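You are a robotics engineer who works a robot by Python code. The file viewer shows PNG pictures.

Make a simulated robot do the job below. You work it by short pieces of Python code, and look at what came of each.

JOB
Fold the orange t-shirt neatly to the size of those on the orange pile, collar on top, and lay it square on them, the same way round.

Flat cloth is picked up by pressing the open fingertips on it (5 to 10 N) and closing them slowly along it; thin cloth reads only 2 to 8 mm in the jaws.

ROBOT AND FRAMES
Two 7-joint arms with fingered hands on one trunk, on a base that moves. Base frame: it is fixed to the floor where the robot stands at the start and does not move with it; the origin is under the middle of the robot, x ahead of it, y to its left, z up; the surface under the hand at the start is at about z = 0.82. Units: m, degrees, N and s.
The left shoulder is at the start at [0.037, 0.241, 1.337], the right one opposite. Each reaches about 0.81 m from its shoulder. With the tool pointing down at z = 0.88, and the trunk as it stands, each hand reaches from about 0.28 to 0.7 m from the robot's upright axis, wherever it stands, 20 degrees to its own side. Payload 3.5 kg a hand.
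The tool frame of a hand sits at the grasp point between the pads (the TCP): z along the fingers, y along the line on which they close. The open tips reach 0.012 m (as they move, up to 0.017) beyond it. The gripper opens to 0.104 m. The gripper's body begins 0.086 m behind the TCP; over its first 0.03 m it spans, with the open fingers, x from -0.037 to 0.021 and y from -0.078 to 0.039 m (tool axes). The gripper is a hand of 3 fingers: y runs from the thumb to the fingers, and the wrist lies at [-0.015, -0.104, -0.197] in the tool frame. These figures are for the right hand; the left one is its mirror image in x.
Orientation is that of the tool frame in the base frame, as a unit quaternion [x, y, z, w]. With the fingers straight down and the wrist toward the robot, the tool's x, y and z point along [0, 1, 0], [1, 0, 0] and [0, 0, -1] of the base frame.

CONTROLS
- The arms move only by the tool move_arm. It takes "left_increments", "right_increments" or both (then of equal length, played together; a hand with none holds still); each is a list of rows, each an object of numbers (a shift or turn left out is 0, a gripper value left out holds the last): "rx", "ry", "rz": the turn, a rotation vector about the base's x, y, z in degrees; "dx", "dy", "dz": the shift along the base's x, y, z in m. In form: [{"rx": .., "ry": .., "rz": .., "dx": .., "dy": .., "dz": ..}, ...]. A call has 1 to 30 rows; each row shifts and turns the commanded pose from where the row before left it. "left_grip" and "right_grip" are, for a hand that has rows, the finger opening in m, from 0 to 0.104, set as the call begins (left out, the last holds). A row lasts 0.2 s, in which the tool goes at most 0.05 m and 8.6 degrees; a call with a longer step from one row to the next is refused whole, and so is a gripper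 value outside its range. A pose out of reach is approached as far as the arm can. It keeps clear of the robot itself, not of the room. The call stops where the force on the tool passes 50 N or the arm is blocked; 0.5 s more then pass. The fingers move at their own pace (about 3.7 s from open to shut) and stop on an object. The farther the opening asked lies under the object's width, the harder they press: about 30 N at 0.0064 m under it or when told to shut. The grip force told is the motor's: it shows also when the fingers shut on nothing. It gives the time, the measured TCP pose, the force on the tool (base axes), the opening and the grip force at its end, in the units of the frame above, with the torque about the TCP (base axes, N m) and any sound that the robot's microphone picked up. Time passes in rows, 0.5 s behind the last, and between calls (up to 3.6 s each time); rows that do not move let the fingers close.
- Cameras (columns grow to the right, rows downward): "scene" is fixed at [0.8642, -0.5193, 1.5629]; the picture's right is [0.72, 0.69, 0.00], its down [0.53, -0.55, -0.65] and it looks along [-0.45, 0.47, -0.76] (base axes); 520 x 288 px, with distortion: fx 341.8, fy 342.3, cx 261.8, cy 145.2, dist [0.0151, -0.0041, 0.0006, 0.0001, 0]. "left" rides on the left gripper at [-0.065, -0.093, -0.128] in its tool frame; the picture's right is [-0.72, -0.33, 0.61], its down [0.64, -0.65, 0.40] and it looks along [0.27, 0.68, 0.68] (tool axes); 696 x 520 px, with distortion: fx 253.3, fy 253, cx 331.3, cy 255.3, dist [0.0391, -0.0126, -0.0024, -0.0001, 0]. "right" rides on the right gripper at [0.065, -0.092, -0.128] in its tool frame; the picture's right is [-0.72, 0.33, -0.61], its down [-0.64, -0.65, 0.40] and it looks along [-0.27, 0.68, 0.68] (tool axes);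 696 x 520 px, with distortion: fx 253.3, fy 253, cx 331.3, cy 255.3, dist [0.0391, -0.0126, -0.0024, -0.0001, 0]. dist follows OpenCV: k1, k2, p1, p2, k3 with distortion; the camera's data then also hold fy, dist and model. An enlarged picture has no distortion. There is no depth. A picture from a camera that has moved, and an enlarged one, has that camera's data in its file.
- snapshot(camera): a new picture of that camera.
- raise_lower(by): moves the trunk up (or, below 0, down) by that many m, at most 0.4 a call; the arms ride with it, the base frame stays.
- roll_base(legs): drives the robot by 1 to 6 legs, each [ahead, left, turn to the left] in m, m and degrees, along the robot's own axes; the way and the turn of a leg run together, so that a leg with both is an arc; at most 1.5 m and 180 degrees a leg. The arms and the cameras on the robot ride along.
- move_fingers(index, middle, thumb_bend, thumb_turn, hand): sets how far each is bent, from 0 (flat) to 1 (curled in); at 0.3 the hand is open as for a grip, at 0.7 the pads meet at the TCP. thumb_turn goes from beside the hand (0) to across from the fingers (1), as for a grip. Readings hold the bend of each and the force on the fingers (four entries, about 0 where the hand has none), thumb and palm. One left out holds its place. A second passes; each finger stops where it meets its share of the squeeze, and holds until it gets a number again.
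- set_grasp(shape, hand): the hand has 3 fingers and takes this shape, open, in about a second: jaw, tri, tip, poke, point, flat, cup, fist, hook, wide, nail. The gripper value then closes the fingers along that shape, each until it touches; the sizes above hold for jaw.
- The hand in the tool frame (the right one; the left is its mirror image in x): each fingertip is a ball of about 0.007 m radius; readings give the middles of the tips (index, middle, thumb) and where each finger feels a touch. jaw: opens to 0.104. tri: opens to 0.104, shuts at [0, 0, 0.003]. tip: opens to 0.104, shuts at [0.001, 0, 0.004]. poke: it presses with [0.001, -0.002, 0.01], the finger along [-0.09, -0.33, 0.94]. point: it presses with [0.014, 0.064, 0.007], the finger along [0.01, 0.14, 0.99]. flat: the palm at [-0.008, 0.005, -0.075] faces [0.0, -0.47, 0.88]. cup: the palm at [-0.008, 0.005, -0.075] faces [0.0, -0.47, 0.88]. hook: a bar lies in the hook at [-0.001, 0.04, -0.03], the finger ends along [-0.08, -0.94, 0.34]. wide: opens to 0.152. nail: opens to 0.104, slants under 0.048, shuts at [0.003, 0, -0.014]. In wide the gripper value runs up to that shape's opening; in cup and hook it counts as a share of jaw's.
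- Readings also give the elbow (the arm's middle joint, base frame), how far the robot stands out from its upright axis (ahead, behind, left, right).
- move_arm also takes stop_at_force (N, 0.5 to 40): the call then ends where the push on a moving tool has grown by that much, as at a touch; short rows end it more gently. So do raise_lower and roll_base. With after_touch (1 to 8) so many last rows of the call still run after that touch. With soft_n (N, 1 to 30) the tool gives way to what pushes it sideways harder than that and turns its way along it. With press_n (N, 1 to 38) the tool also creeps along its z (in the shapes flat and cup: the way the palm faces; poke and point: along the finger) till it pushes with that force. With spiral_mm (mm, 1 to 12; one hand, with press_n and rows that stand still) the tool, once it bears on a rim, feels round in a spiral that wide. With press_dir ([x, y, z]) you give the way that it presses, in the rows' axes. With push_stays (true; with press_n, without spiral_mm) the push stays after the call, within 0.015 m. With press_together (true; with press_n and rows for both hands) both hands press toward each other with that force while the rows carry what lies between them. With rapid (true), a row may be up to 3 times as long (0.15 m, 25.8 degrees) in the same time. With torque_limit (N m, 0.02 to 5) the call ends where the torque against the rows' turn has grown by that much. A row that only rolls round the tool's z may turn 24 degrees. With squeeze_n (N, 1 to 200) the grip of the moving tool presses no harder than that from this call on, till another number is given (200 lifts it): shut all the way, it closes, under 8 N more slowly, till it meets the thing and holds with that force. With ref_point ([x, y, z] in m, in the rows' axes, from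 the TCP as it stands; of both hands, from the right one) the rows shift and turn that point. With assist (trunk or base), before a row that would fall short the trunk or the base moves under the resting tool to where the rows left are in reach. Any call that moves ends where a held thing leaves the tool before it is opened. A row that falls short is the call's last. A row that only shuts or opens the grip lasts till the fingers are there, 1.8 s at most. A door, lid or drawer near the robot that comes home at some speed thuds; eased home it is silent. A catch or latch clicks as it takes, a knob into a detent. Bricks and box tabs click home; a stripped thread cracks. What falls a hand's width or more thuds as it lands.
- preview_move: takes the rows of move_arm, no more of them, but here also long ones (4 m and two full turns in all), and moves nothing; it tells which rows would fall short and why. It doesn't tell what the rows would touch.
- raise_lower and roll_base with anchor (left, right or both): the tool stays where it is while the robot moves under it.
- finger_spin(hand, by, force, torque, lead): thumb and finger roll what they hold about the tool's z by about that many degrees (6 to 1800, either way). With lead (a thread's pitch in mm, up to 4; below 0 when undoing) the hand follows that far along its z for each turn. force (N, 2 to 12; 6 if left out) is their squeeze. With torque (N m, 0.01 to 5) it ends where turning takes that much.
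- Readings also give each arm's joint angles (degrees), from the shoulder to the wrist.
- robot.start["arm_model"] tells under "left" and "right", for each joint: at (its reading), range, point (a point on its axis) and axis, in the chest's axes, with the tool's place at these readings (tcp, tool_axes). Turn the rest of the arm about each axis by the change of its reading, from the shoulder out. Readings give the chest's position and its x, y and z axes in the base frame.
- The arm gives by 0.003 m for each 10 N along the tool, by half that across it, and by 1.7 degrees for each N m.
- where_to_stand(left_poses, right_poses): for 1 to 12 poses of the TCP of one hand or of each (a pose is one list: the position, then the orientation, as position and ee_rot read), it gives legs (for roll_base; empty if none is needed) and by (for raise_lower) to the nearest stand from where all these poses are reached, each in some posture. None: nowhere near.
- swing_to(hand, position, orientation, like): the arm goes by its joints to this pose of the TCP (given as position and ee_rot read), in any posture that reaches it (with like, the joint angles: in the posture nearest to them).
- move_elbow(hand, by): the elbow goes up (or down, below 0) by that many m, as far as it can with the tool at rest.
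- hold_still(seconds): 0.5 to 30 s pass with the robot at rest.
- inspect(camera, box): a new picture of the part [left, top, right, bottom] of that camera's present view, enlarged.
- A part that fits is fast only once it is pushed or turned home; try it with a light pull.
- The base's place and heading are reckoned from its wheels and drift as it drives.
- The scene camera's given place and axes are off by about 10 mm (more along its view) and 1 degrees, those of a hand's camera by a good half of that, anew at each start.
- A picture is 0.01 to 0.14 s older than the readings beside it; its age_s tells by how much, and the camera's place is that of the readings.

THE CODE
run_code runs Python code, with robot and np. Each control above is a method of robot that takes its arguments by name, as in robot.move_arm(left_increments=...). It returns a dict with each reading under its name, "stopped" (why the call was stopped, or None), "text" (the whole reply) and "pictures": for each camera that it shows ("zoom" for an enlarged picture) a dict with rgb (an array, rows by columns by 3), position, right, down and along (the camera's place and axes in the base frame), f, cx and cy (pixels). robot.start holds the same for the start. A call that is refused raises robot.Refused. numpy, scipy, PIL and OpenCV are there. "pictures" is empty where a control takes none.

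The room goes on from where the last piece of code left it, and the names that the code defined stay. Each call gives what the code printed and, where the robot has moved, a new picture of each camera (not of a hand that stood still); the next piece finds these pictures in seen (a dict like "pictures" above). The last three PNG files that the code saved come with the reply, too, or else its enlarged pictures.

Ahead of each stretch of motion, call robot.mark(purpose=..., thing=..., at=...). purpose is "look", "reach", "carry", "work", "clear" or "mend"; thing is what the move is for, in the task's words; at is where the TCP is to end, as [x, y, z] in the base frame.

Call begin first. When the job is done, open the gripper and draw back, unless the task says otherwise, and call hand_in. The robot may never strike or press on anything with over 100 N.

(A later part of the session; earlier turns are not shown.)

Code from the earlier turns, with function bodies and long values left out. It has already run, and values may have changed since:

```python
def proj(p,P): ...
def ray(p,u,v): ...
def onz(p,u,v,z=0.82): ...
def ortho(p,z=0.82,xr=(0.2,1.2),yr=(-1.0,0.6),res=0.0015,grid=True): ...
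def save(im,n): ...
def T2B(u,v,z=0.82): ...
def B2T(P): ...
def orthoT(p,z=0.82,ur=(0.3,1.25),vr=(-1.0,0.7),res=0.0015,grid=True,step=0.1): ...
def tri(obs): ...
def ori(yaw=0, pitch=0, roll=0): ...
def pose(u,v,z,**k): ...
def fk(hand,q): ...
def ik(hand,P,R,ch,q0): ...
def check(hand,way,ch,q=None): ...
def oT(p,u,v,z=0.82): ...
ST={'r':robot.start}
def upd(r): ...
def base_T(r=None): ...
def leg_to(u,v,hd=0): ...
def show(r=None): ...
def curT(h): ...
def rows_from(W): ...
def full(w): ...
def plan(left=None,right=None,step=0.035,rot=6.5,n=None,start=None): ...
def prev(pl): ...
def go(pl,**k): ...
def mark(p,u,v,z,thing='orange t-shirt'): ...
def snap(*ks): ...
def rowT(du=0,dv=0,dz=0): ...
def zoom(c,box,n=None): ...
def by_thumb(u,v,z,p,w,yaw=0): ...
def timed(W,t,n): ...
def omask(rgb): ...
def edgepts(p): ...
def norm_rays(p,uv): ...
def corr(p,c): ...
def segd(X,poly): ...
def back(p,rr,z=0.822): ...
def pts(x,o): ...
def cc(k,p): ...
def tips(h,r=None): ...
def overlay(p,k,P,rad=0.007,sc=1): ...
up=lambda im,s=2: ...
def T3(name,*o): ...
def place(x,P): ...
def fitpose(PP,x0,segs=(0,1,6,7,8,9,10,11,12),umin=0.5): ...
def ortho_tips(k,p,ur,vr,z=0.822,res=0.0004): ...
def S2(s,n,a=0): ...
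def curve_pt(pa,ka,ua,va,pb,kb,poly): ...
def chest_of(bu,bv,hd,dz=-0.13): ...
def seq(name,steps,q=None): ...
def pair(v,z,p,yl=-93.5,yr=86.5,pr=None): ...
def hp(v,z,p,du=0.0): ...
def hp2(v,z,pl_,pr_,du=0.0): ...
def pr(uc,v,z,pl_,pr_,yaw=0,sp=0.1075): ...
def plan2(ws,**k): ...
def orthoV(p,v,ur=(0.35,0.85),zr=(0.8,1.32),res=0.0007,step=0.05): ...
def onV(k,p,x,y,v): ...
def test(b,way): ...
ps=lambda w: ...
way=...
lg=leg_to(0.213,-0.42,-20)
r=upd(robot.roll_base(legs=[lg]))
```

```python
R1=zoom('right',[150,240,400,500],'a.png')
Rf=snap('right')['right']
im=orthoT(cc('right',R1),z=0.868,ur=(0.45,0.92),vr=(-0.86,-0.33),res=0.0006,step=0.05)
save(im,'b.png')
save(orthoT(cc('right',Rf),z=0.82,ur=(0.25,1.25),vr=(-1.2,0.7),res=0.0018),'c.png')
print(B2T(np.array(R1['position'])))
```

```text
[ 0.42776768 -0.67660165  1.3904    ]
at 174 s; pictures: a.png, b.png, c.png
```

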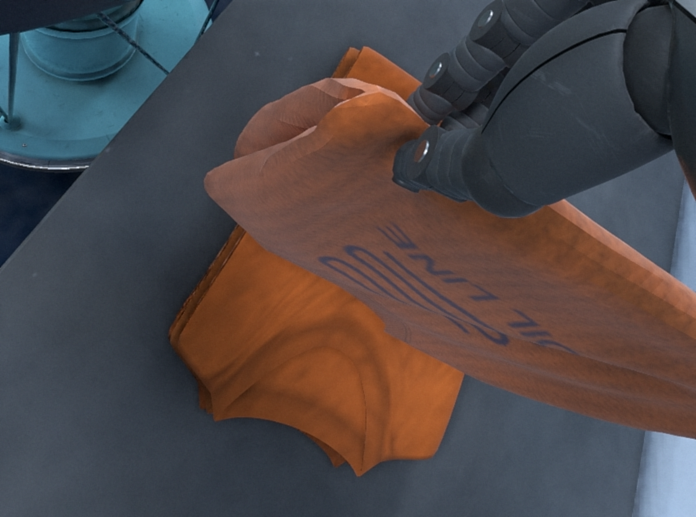

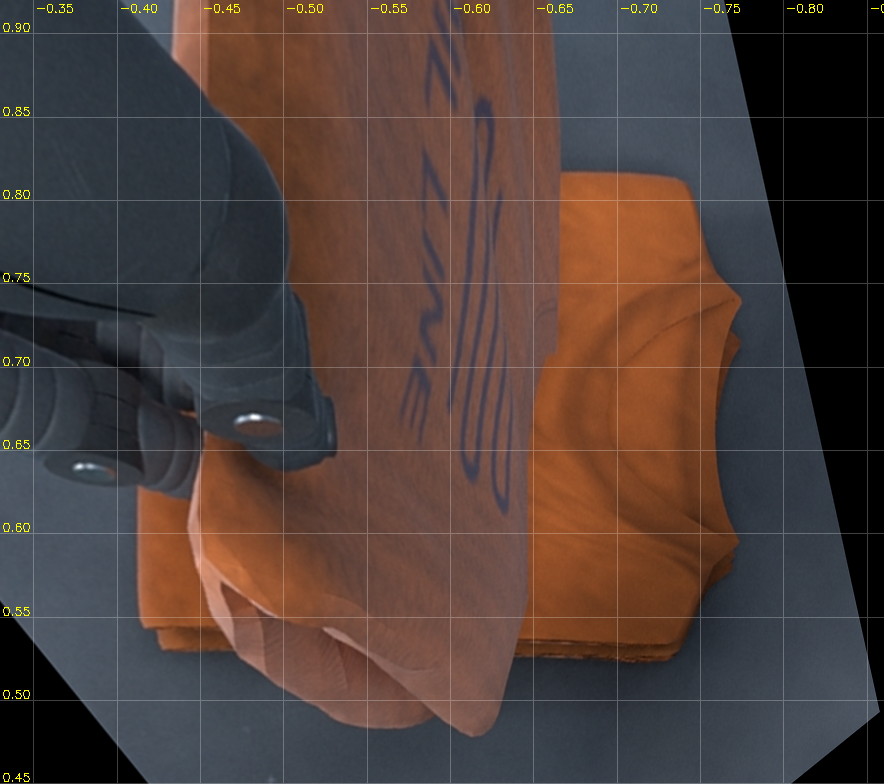

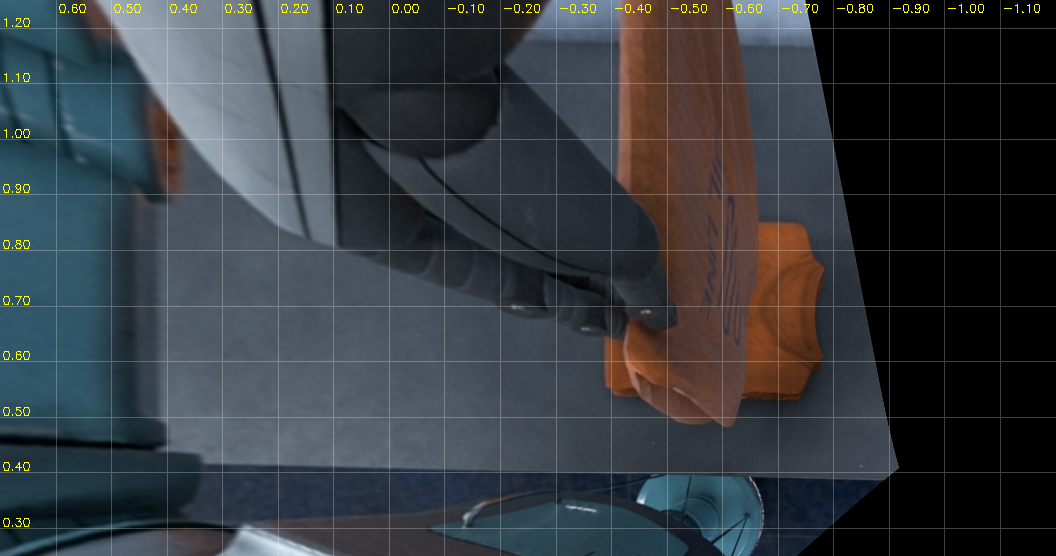

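```python
pl=plan2([pr(0.662,-0.768,1.24,40,-10,yaw=-3.5)],step=0.016)
t=robot.preview_move(**pl)['text']; print(t[:300], len(pl['left_increments']))
if 'every row' in t:
    mark('carry',0.769,-0.775,1.24)
    r=go(pl)
    R1=zoom('right',[150,220,400,480],'a.png')
    save(orthoT(cc('right',R1),z=0.868,ur=(0.45,0.92),vr=(-0.90,-0.37),res=0.0006,step=0.05),'b.png')
    print(B2T(np.array(R1['position'])))
```

```text
every row is in reach
left fingertips at the last pose, as now bent (base frame): [[0.519, -0.959, 1.239], [0.533, -0.965, 1.239], [0.529, -0.948, 1.229]]
right fingertips at the last pose, as now bent (base frame): [[0.318, -0.88, 1.235], [0.334, -0.884, 1.235], [0.32, -0.898, 1.238]] 11
t 177.1 stopped None base [  0.2075  -0.4261 -20.8   ]
left [ 0.7695 -0.7737  1.2401] yaw/roll/pitch [-93.5   0.2  40. ] F [-1.5 -2.1 -3.1] w 0.0 gf 19.4 ff [0.0, 0.0, 0.0, 0.0, 0.0, 0.0] q [100.  -5. -52.  32. 111. -53. -50.]
right [ 0.5545 -0.7612  1.2391] yaw/roll/pitch [86.5  0.  -9.9] F [-0.3  0.2 -0.9] w 0.0 gf 19.8 ff [0.0, 0.1, 0.0, 0.0, 0.0, 0.0] q [ 115.   38.  -68.   81.  124. -107.  -48.]
[ 0.48597264 -0.82625552  1.3802    ]
at 178 s; pictures: scene, right, left, a.png, b.png
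```

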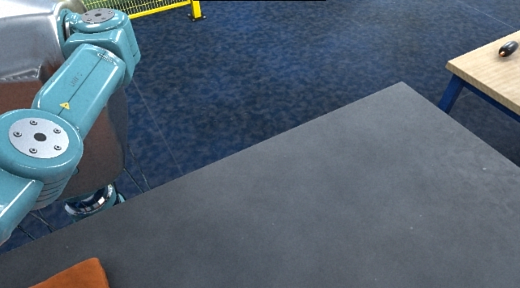

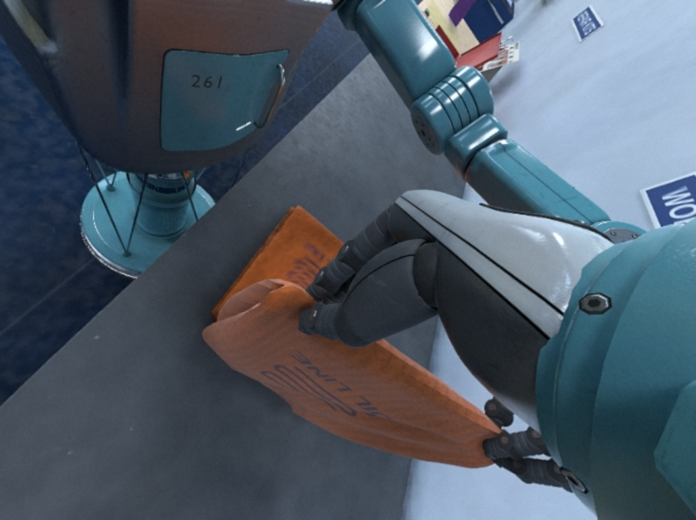

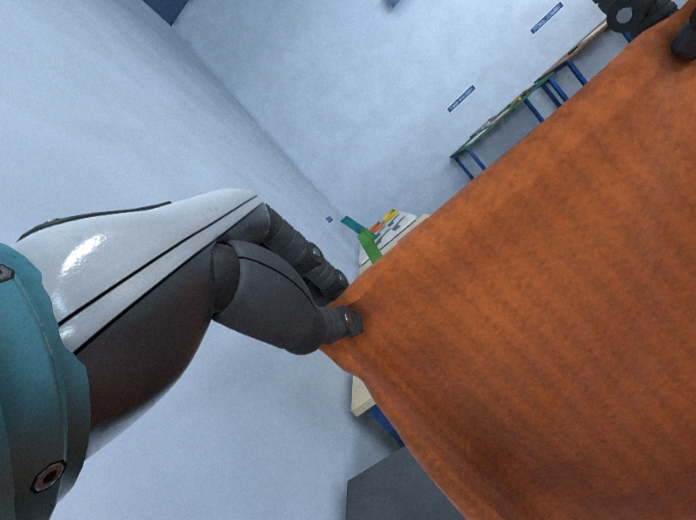

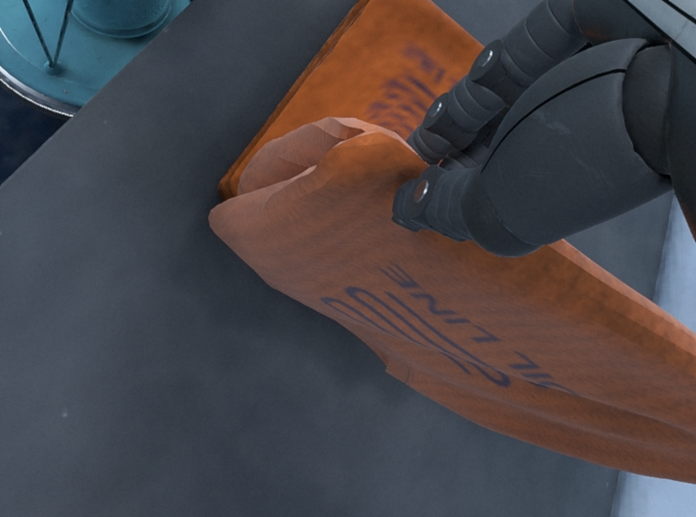

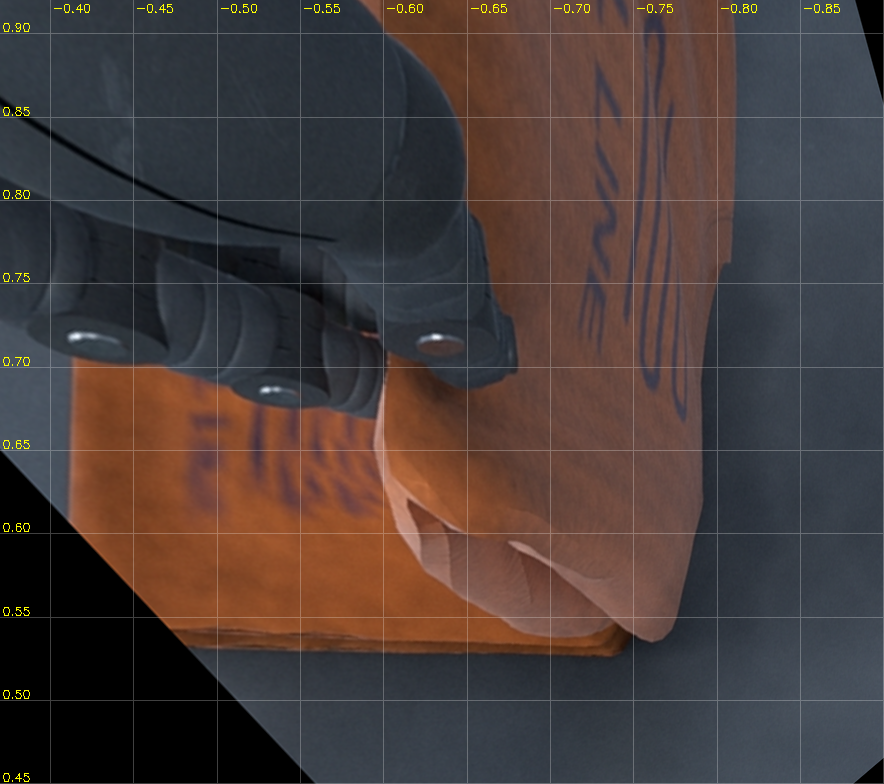

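```python
Y=-3.5
pl=plan2([pr(0.662,-0.761,1.195,40,-11,yaw=Y),pr(0.664,-0.725,1.172,40,-13,yaw=Y),pr(0.667,-0.675,1.14,39,-16,yaw=Y),pr(0.672,-0.60,1.08,38,-21,yaw=Y)],step=0.014)
t=robot.preview_move(**pl)['text']; print(t[:300], len(pl['left_increments']))
if 'every row' in t:
    mark('carry',0.79,-0.435,0.895)
    r=go(pl)
    R1=zoom('right',[150,220,450,520],'a.png')
    save(orthoT(cc('right',R1),z=0.88,ur=(0.45,0.92),vr=(-0.90,-0.37),res=0.0006,step=0.05),'b.png')
    print(B2T(np.array(R1['position'])))
```

```text
every row is in reach
left fingertips at the last pose, as now bent (base frame): [[0.574, -0.801, 1.078], [0.588, -0.807, 1.078], [0.584, -0.79, 1.069]]
right fingertips at the last pose, as now bent (base frame): [[0.374, -0.722, 1.075], [0.389, -0.727, 1.075], [0.375, -0.74, 1.082]] 19
t 183.2 stopped None base [  0.2074  -0.4261 -20.8   ]
left [ 0.7785 -0.6069  1.0799] yaw/roll/pitch [-93.6   0.   37.9] F [-0.4 -1.8 -2.6] w 0.0 gf 20.1 ff [0.1, 0.0, 0.0, 0.0, 0.0, 0.0] q [ 74.  31. -58.  77. 118. -46. -52.]
right [ 0.5641 -0.5932  1.0804] yaw/roll/pitch [ 86.6  -0.4 -21. ] F [-0.9 -0.9 -0.3] w 0.0 gf 20.3 ff [0.0, 0.1, 0.0, 0.1, 0.0, 0.0] q [105.  21. -82. 103. 106. -84. -24.]
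[ 0.49735149 -0.63012118  1.2315    ]
at 184 s; pictures: scene, right, left, a.png, b.png
```

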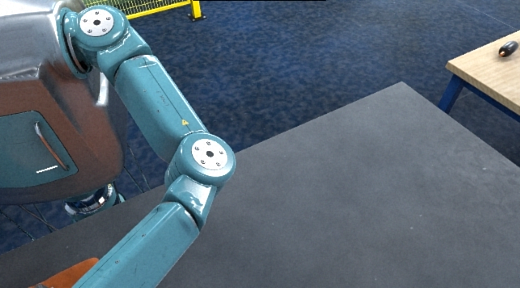

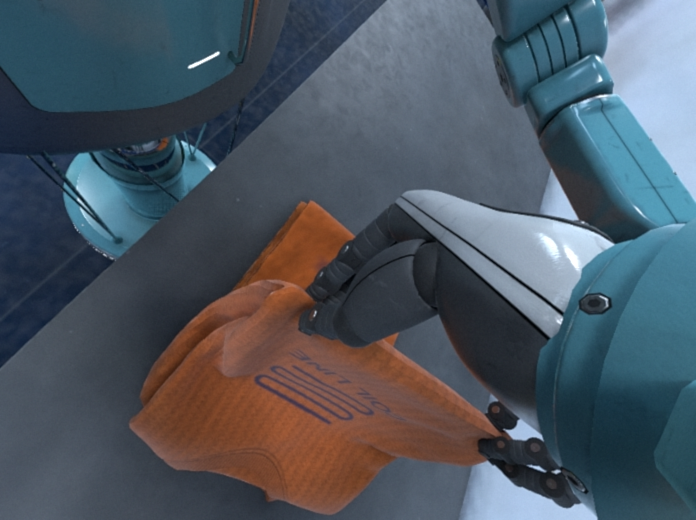

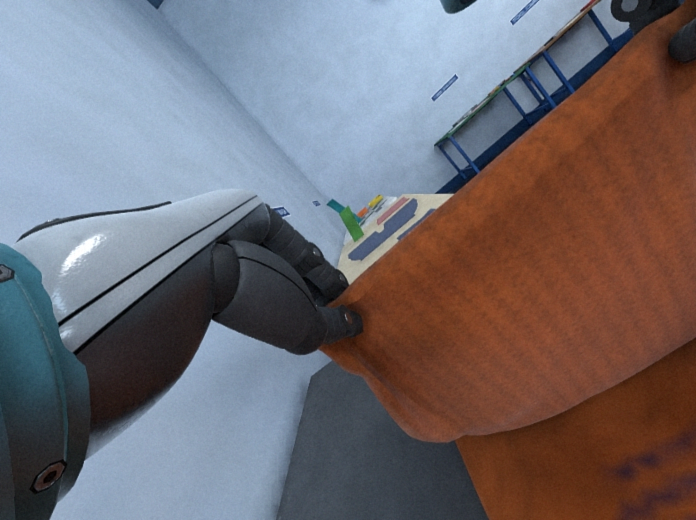

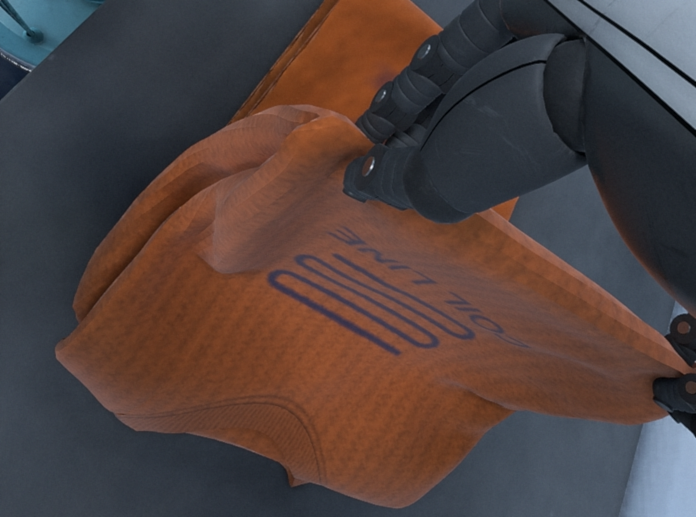

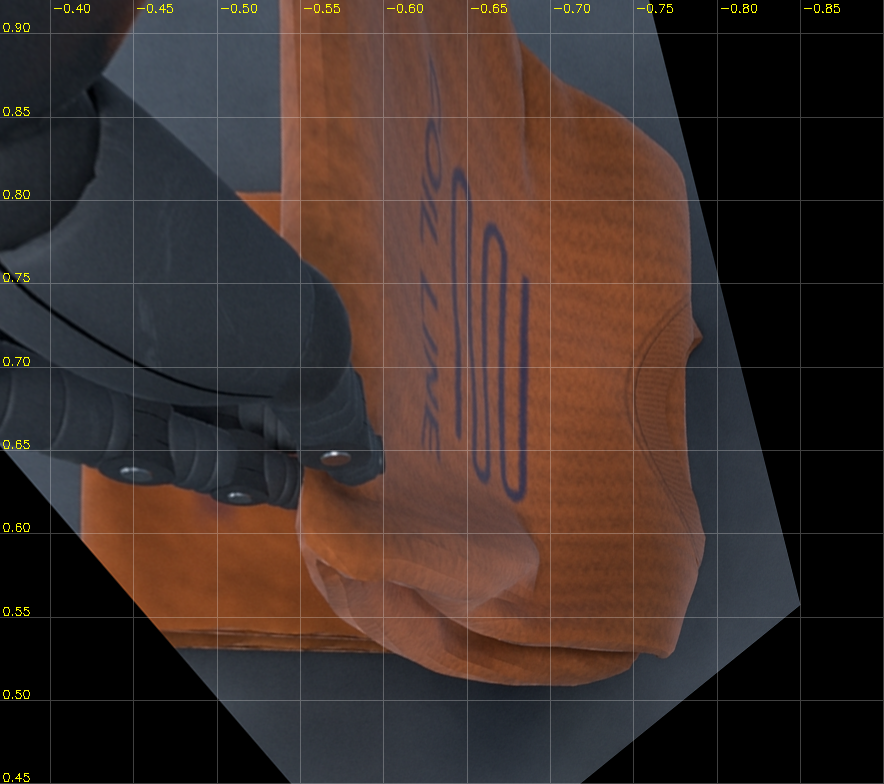

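```python
pl=plan2([pr(0.676,-0.552,1.058,38,-24,yaw=Y),pr(0.680,-0.503,1.01,38,-28,yaw=Y),pr(0.683,-0.465,0.958,38,-32,yaw=Y)],step=0.014)
t=robot.preview_move(**pl)['text']; print(t[:300], len(pl['left_increments']))
if 'every row' in t:
    r=go(pl)
    S=snap()
    save(orthoT(cc('right',S['right']),z=0.89,ur=(0.45,0.92),vr=(-0.88,-0.35),res=0.0006,step=0.05),'b.png')
    print(B2T(np.array(S['right']['position'])))
```

```text
every row is in reach
left fingertips at the last pose, as now bent (base frame): [[0.623, -0.674, 0.957], [0.637, -0.68, 0.956], [0.633, -0.663, 0.947]]
right fingertips at the last pose, as now bent (base frame): [[0.422, -0.597, 0.953], [0.437, -0.601, 0.953], [0.424, -0.613, 0.962]] 15
t 187.2 stopped None base [  0.2075  -0.4262 -20.8   ]
left [ 0.7909 -0.4722  0.9575] yaw/roll/pitch [-93.1  -0.1  37.9] F [-0.8 -2.8 -2.3] w 0.0 gf 19.7 ff [0.0, 0.0, 0.0, 0.1, 0.0, 0.0] q [ 53.  44. -47.  76. 129. -54. -77.]
right [ 0.576  -0.4584  0.9575] yaw/roll/pitch [ 86.4   0.3 -31.7] F [-1.7 -1.  -1.1] w 0.0 gf 20.5 ff [0.0, 0.0, 0.1, 0.0, 0.0, 0.0] q [ 96. -10. -93.  84.  90. -82. -13.]
[ 0.51201572 -0.46539807  1.1144    ]
at 187 s; pictures: scene, right, left, b.png
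```

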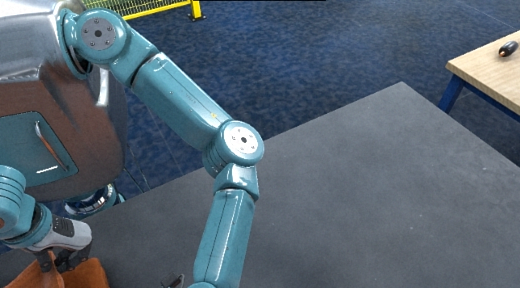

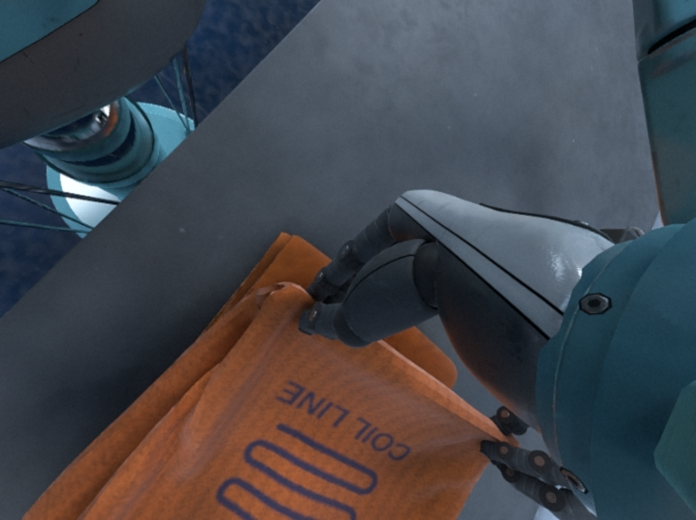

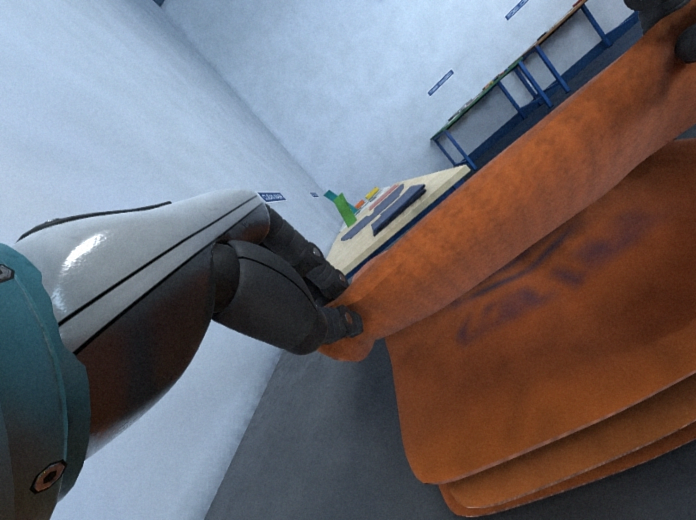

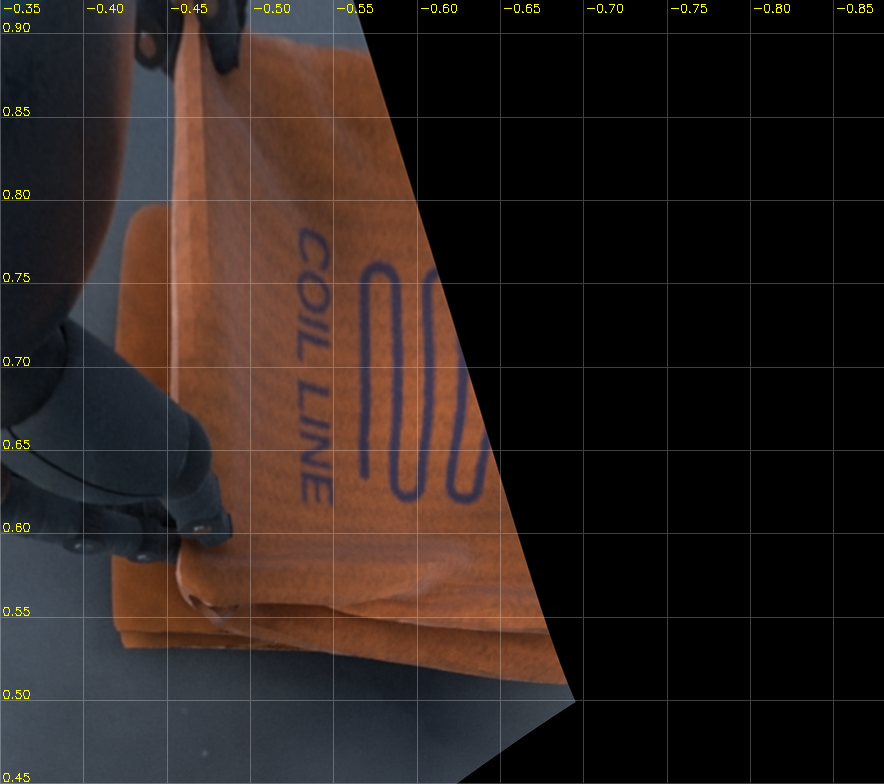

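```python
L1=zoom('left',[300,220,696,520],'a.png')
save(orthoT(cc('left',S['left']),z=0.866,ur=(0.48,0.92),vr=(-0.80,-0.33),res=0.0006,step=0.05),'b.png')
save(orthoT(cc('right',S['right']),z=0.866,ur=(0.45,0.92),vr=(-0.80,-0.33),res=0.0006,step=0.05),'c.png')
print(B2T(np.array(S['left']['position'])), B2T(tips('left')), B2T(tips('right')))
```

```text
[ 0.73327211 -0.31696136  1.0018    ] [[ 0.78482386 -0.47686603  0.95646066]
 [ 0.79954998 -0.47858906  0.95574488]
 [ 0.79182815 -0.46388322  0.94770987]] [[ 0.56974474 -0.4580802   0.95228499]
 [ 0.58555337 -0.45685493  0.95236206]
 [ 0.57562741 -0.4720567   0.96147149]]
at 187 s; pictures: a.png, b.png, c.png
```

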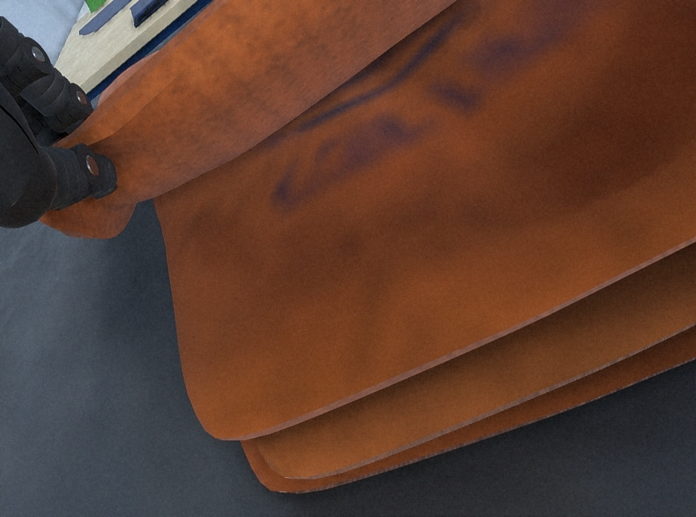

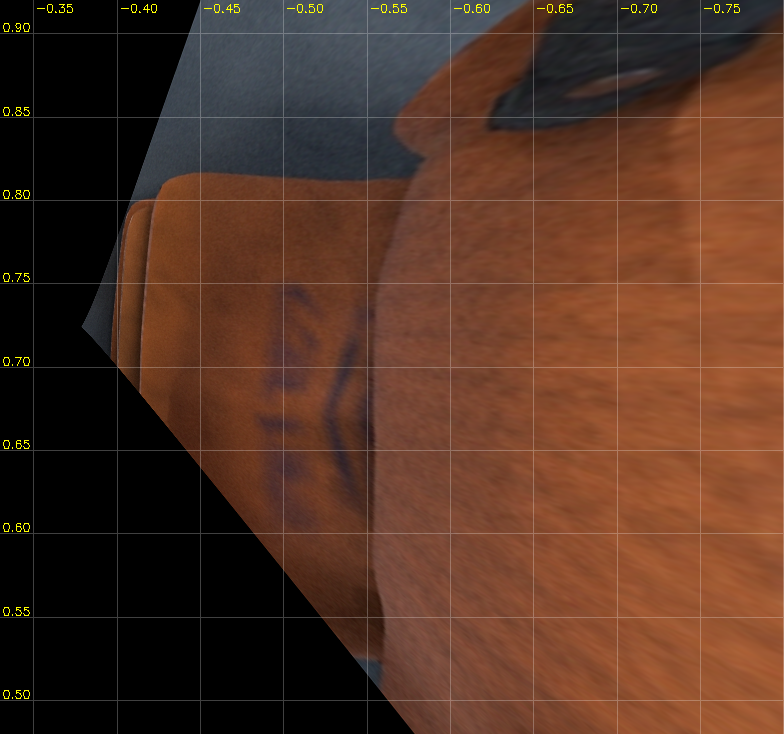

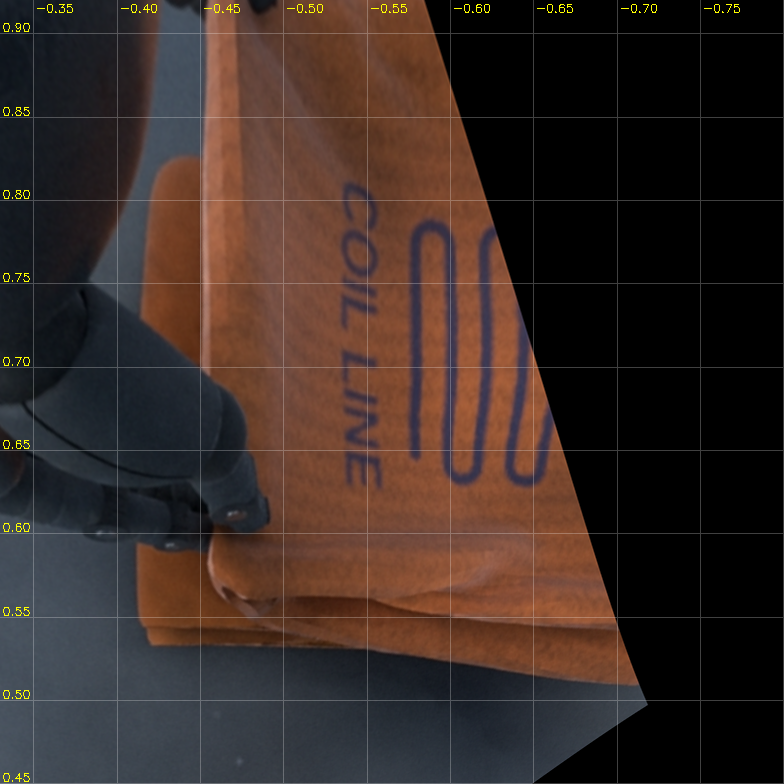

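```python
pl=plan2([pr(0.684,-0.443,0.924,39,-35,yaw=-3.2),pr(0.684,-0.427,0.898,40,-37,yaw=-3)],step=0.011)
t=robot.preview_move(**pl)['text']; print(t[:400], len(pl['left_increments']))
if 'every row' in t:
    r=go(pl)
    S=snap()
    save(orthoT(cc('right',S['right']),z=0.885,ur=(0.45,0.92),vr=(-0.80,-0.33),res=0.0006,step=0.05),'b.png')
    zoom('scene',[0,220,130,288],'c.png')
```

```text
every row is in reach
left fingertips at the last pose, as now bent (base frame): [[0.634, -0.636, 0.897], [0.648, -0.642, 0.897], [0.644, -0.626, 0.888]]
right fingertips at the last pose, as now bent (base frame): [[0.433, -0.562, 0.893], [0.448, -0.566, 0.893], [0.435, -0.577, 0.904]] 8
t 189.2 stopped None base [  0.2075  -0.4262 -20.9   ]
left [ 0.7911 -0.4334  0.9003] yaw/roll/pitch [-93.3   0.1  40.5] F [-1.2 -4.2  0.7] w 0.0 gf 19.5 ff [0.0, 0.0, 0.0, 0.0, 0.0, 0.0] q [ 46.  43. -42.  67. 134. -61. -92.]
right [ 0.5766 -0.4216  0.8986] yaw/roll/pitch [ 87.1  -0.3 -37.2] F [-1.3 -1.7  0.7] w 0.0 gf 19.7 ff [0.0, 0.1, 0.0, 0.0, 0.0, 0.0] q [ 83. -21. -93.  70.  76. -88. -16.]
at 189 s; pictures: scene, right, left, b.png, c.png
```

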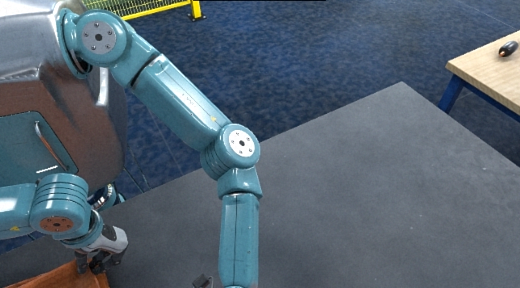

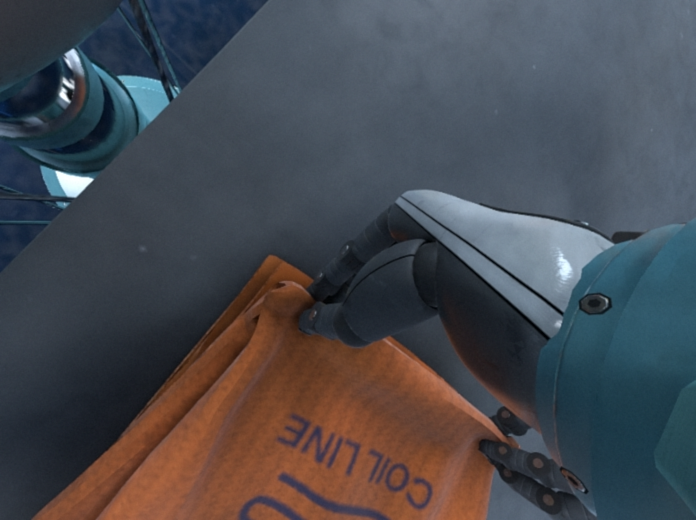

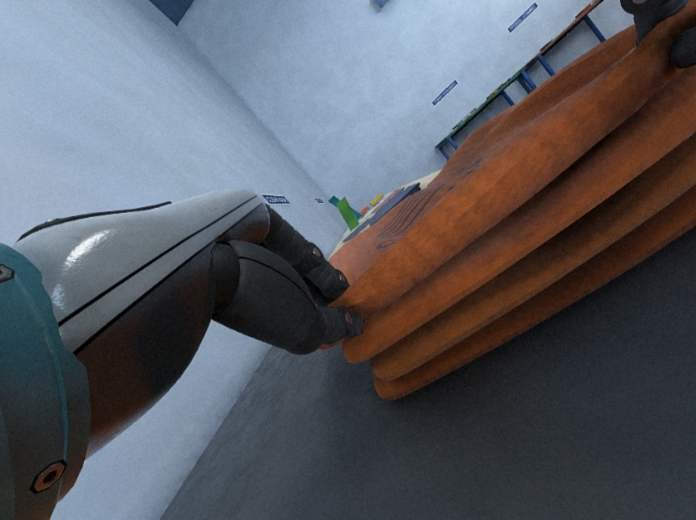

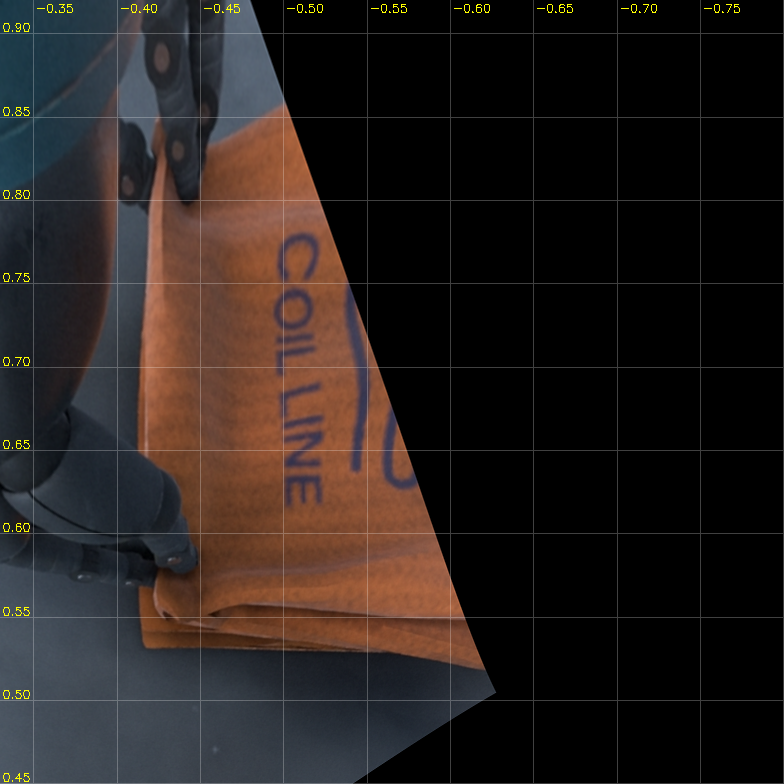

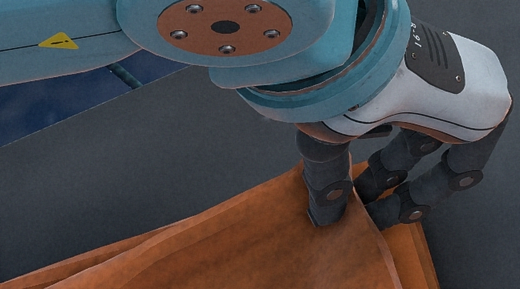

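```python
pl=plan2([pr(0.684,-0.414,0.900,40,-36,yaw=-2.7)],step=0.005)
t=robot.preview_move(**pl)['text']; print(t[:400], len(pl['left_increments']))
if 'every row' in t:
    mark('carry',0.791,-0.419,0.90)
    r=go(pl)
    S=snap()
    save(orthoT(cc('right',S['right']),z=0.885,ur=(0.45,0.92),vr=(-0.80,-0.33),res=0.0006,step=0.05),'b.png')
    zoom('left',[290,0,696,420],'c.png')
```

```text
every row is in reach
left fingertips at the last pose, as now bent (base frame): [[0.639, -0.622, 0.897], [0.652, -0.629, 0.897], [0.648, -0.612, 0.887]]
right fingertips at the last pose, as now bent (base frame): [[0.436, -0.55, 0.895], [0.452, -0.553, 0.895], [0.439, -0.565, 0.905]] 4
t 190.4 stopped None base [  0.2075  -0.4262 -20.8   ]
left [ 0.7917 -0.4186  0.8997] yaw/roll/pitch [-92.8  -0.   40.1] F [-0.4 -4.9  1.3] w 0.0 gf 20.0 ff [0.1, 0.1, 0.1, 0.0, 0.0, 0.0] q [ 44.  44. -41.  67. 135. -62. -92.]
right [ 0.5767 -0.4088  0.8998] yaw/roll/pitch [ 86.9   0.3 -36.4] F [-1.3 -2.1 -0.7] w 0.0 gf 19.3 ff [0.0, 0.0, 0.0, 0.0, 0.0, 0.0] q [ 83. -23. -92.  67.  77. -87. -16.]
at 191 s; pictures: scene, right, left, b.png, c.png
```

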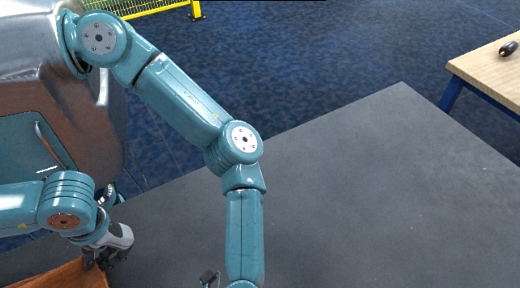

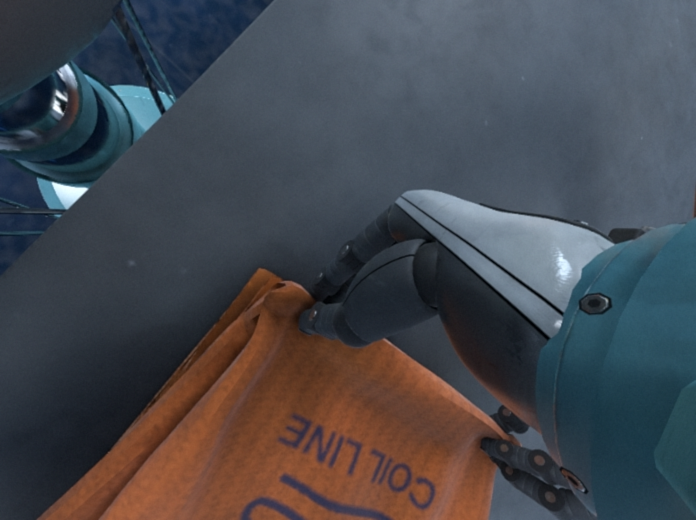

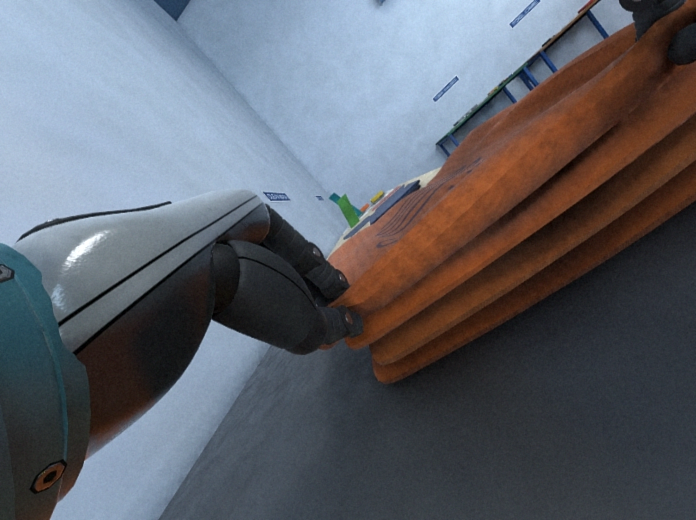

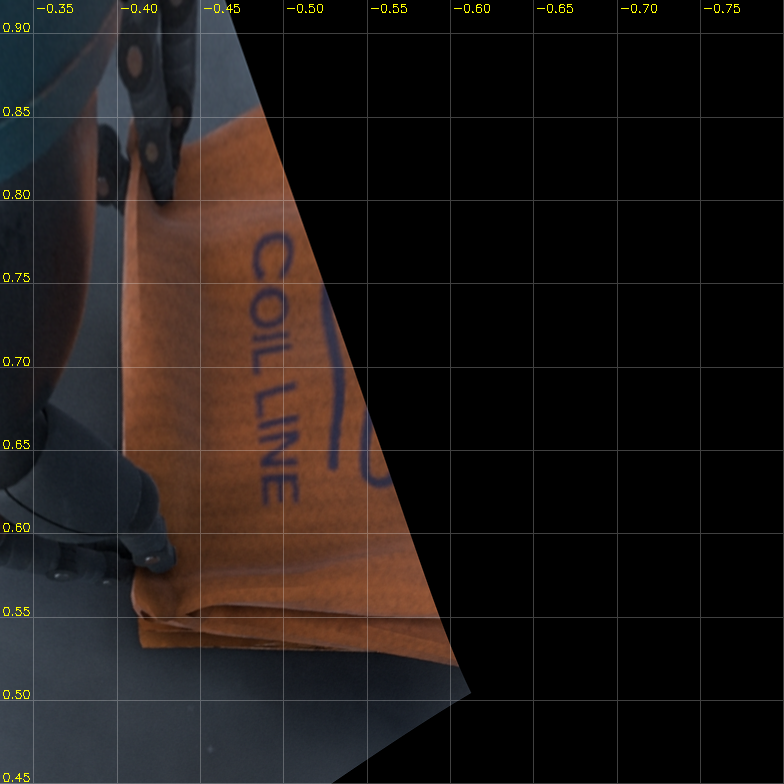

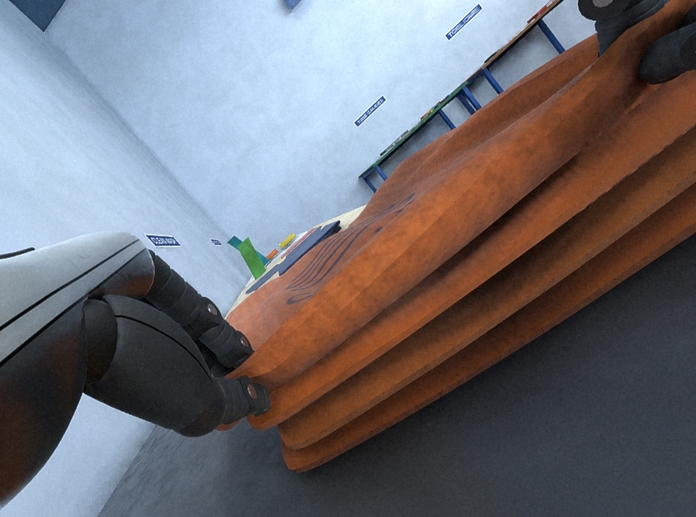

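```python
pl=plan2([pr(0.685,-0.385,0.922,39,-28,yaw=-2.7),pr(0.685,-0.365,0.965,32,-18,yaw=-2.7)],step=0.012)
t=robot.preview_move(**pl)['text']; print(t[:400], len(pl['left_increments']))
if 'every row' in t:
    mark('clear',0.79,-0.37,0.965)
    r=go(dict(left_increments=[{}],right_increments=[{}]),left_grip=0.032,right_grip=0.032)
    S0=snap(); save(S0['left']['rgb'],'a.png'); save(S0['right']['rgb'],'b.png')
```

```text
every row is in reach
left fingertips at the last pose, as now bent (base frame): [[0.653, -0.575, 0.962], [0.666, -0.582, 0.962], [0.663, -0.564, 0.953]]
right fingertips at the last pose, as now bent (base frame): [[0.451, -0.501, 0.96], [0.467, -0.505, 0.961], [0.453, -0.519, 0.965]] 8
t 192.2 stopped None base [  0.2075  -0.4262 -20.8   ]
left [ 0.7917 -0.4186  0.8997] yaw/roll/pitch [-92.8  -0.   40.1] F [-0.4 -2.  -2.4] w 0.0311 gf 7.3 ff [0.1, 0.1, 0.0, 0.0, 0.0, 0.0] q [ 44.  44. -41.  67. 135. -62. -92.]
right [ 0.5768 -0.4082  0.8998] yaw/roll/pitch [ 87.    0.2 -36.4] F [-1.7 -1.1 -1. ] w 0.0334 gf 0.1 ff [0.1, 0.1, 0.1, 0.1, 0.0, 0.0] q [ 83. -23. -92.  67.  77. -87. -16.]
at 193 s; pictures: scene, right, left, a.png, b.png
```

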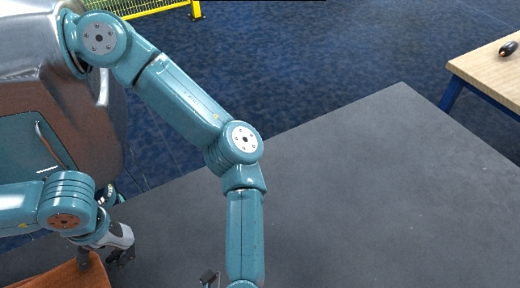

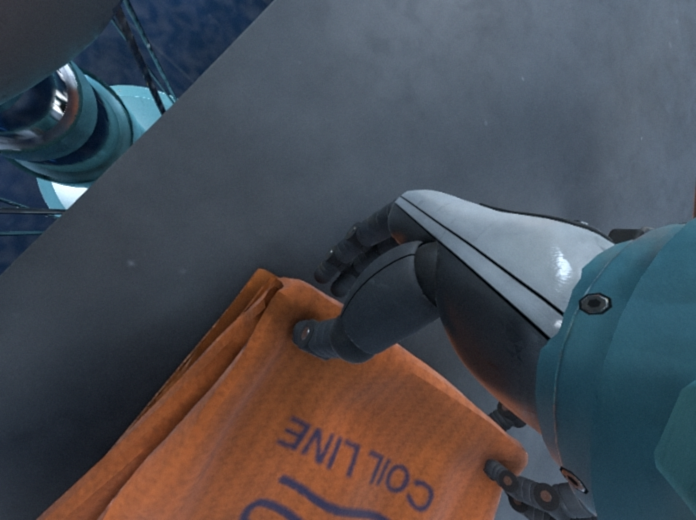

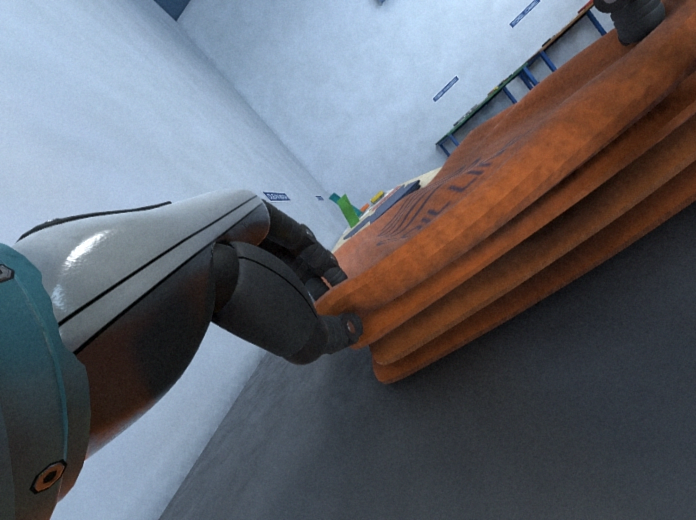

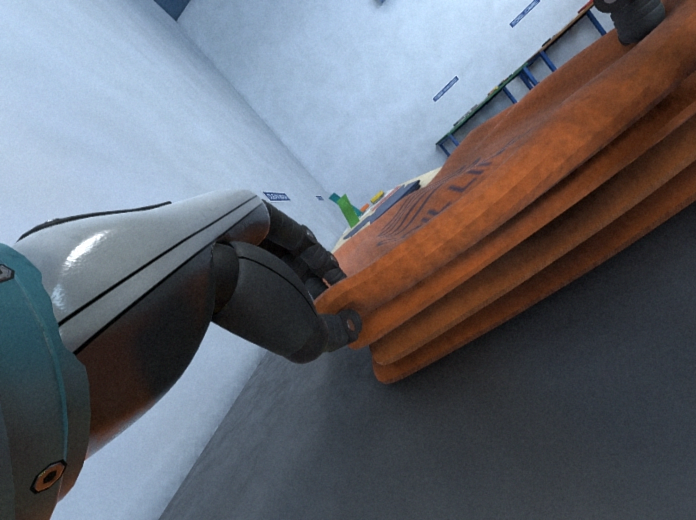

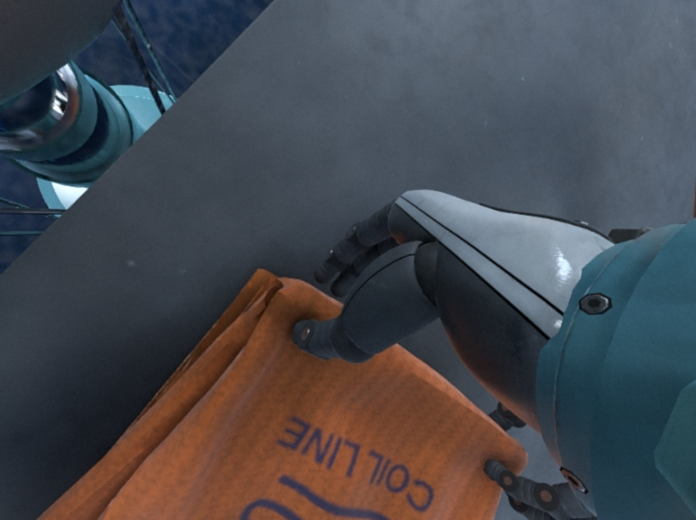

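```python
pl=plan(left=[(0.793,-0.390,0.915,-92.7,39),(0.795,-0.365,0.965,-92,30),(0.80,-0.375,1.10,-90,2)],
        right=[(0.577,-0.385,0.922,87.3,-29),(0.572,-0.37,0.97,87,-18),(0.54,-0.40,1.10,85,2)],step=0.018)
t=robot.preview_move(**pl)['text']; print(t[:400], len(pl['left_increments']))
if 'every row' in t:
    mark('clear',0.80,-0.375,1.10)
    r=go(pl,left_grip=0.07,right_grip=0.07)
    S=snap()
    save(orthoT(cc('left',S['left']),z=0.89,ur=(0.45,0.92),vr=(-0.88,-0.33),res=0.0006,step=0.05),'b.png')
    save(orthoT(cc('right',S['right']),z=0.89,ur=(0.45,0.92),vr=(-0.88,-0.33),res=0.0006,step=0.05),'c.png')
```

```text
every row is in reach
left fingertips at the last pose, as now bent (base frame): [[0.655, -0.597, 1.096], [0.671, -0.602, 1.096], [0.67, -0.565, 1.096]]
right fingertips at the last pose, as now bent (base frame): [[0.412, -0.51, 1.097], [0.427, -0.516, 1.097], [0.4, -0.556, 1.096]] 14
t 196.1 stopped None base [  0.2075  -0.4262 -20.8   ]
left [ 0.7995 -0.3735  1.0987] yaw/roll/pitch [-89.8  -0.2   1.8] F [-0.   0.4 -0.8] w 0.0697 gf 0.1 ff [0.0, 0.0, 0.0, 0.0, 0.1, 0.0] q [ 86.  51. -54.  83. 104. -85. -37.]
right [ 0.5401 -0.4001  1.0993] yaw/roll/pitch [85.2  0.   2. ] F [-0.4  0.2 -0.3] w 0.0685 gf 0.0 ff [0.0, 0.0, 0.0, 0.0, 0.0, 0.0] q [104.   4. -80. 103. 104. -60.  -7.]
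at 196 s; pictures: scene, right, left, b.png, c.png
```

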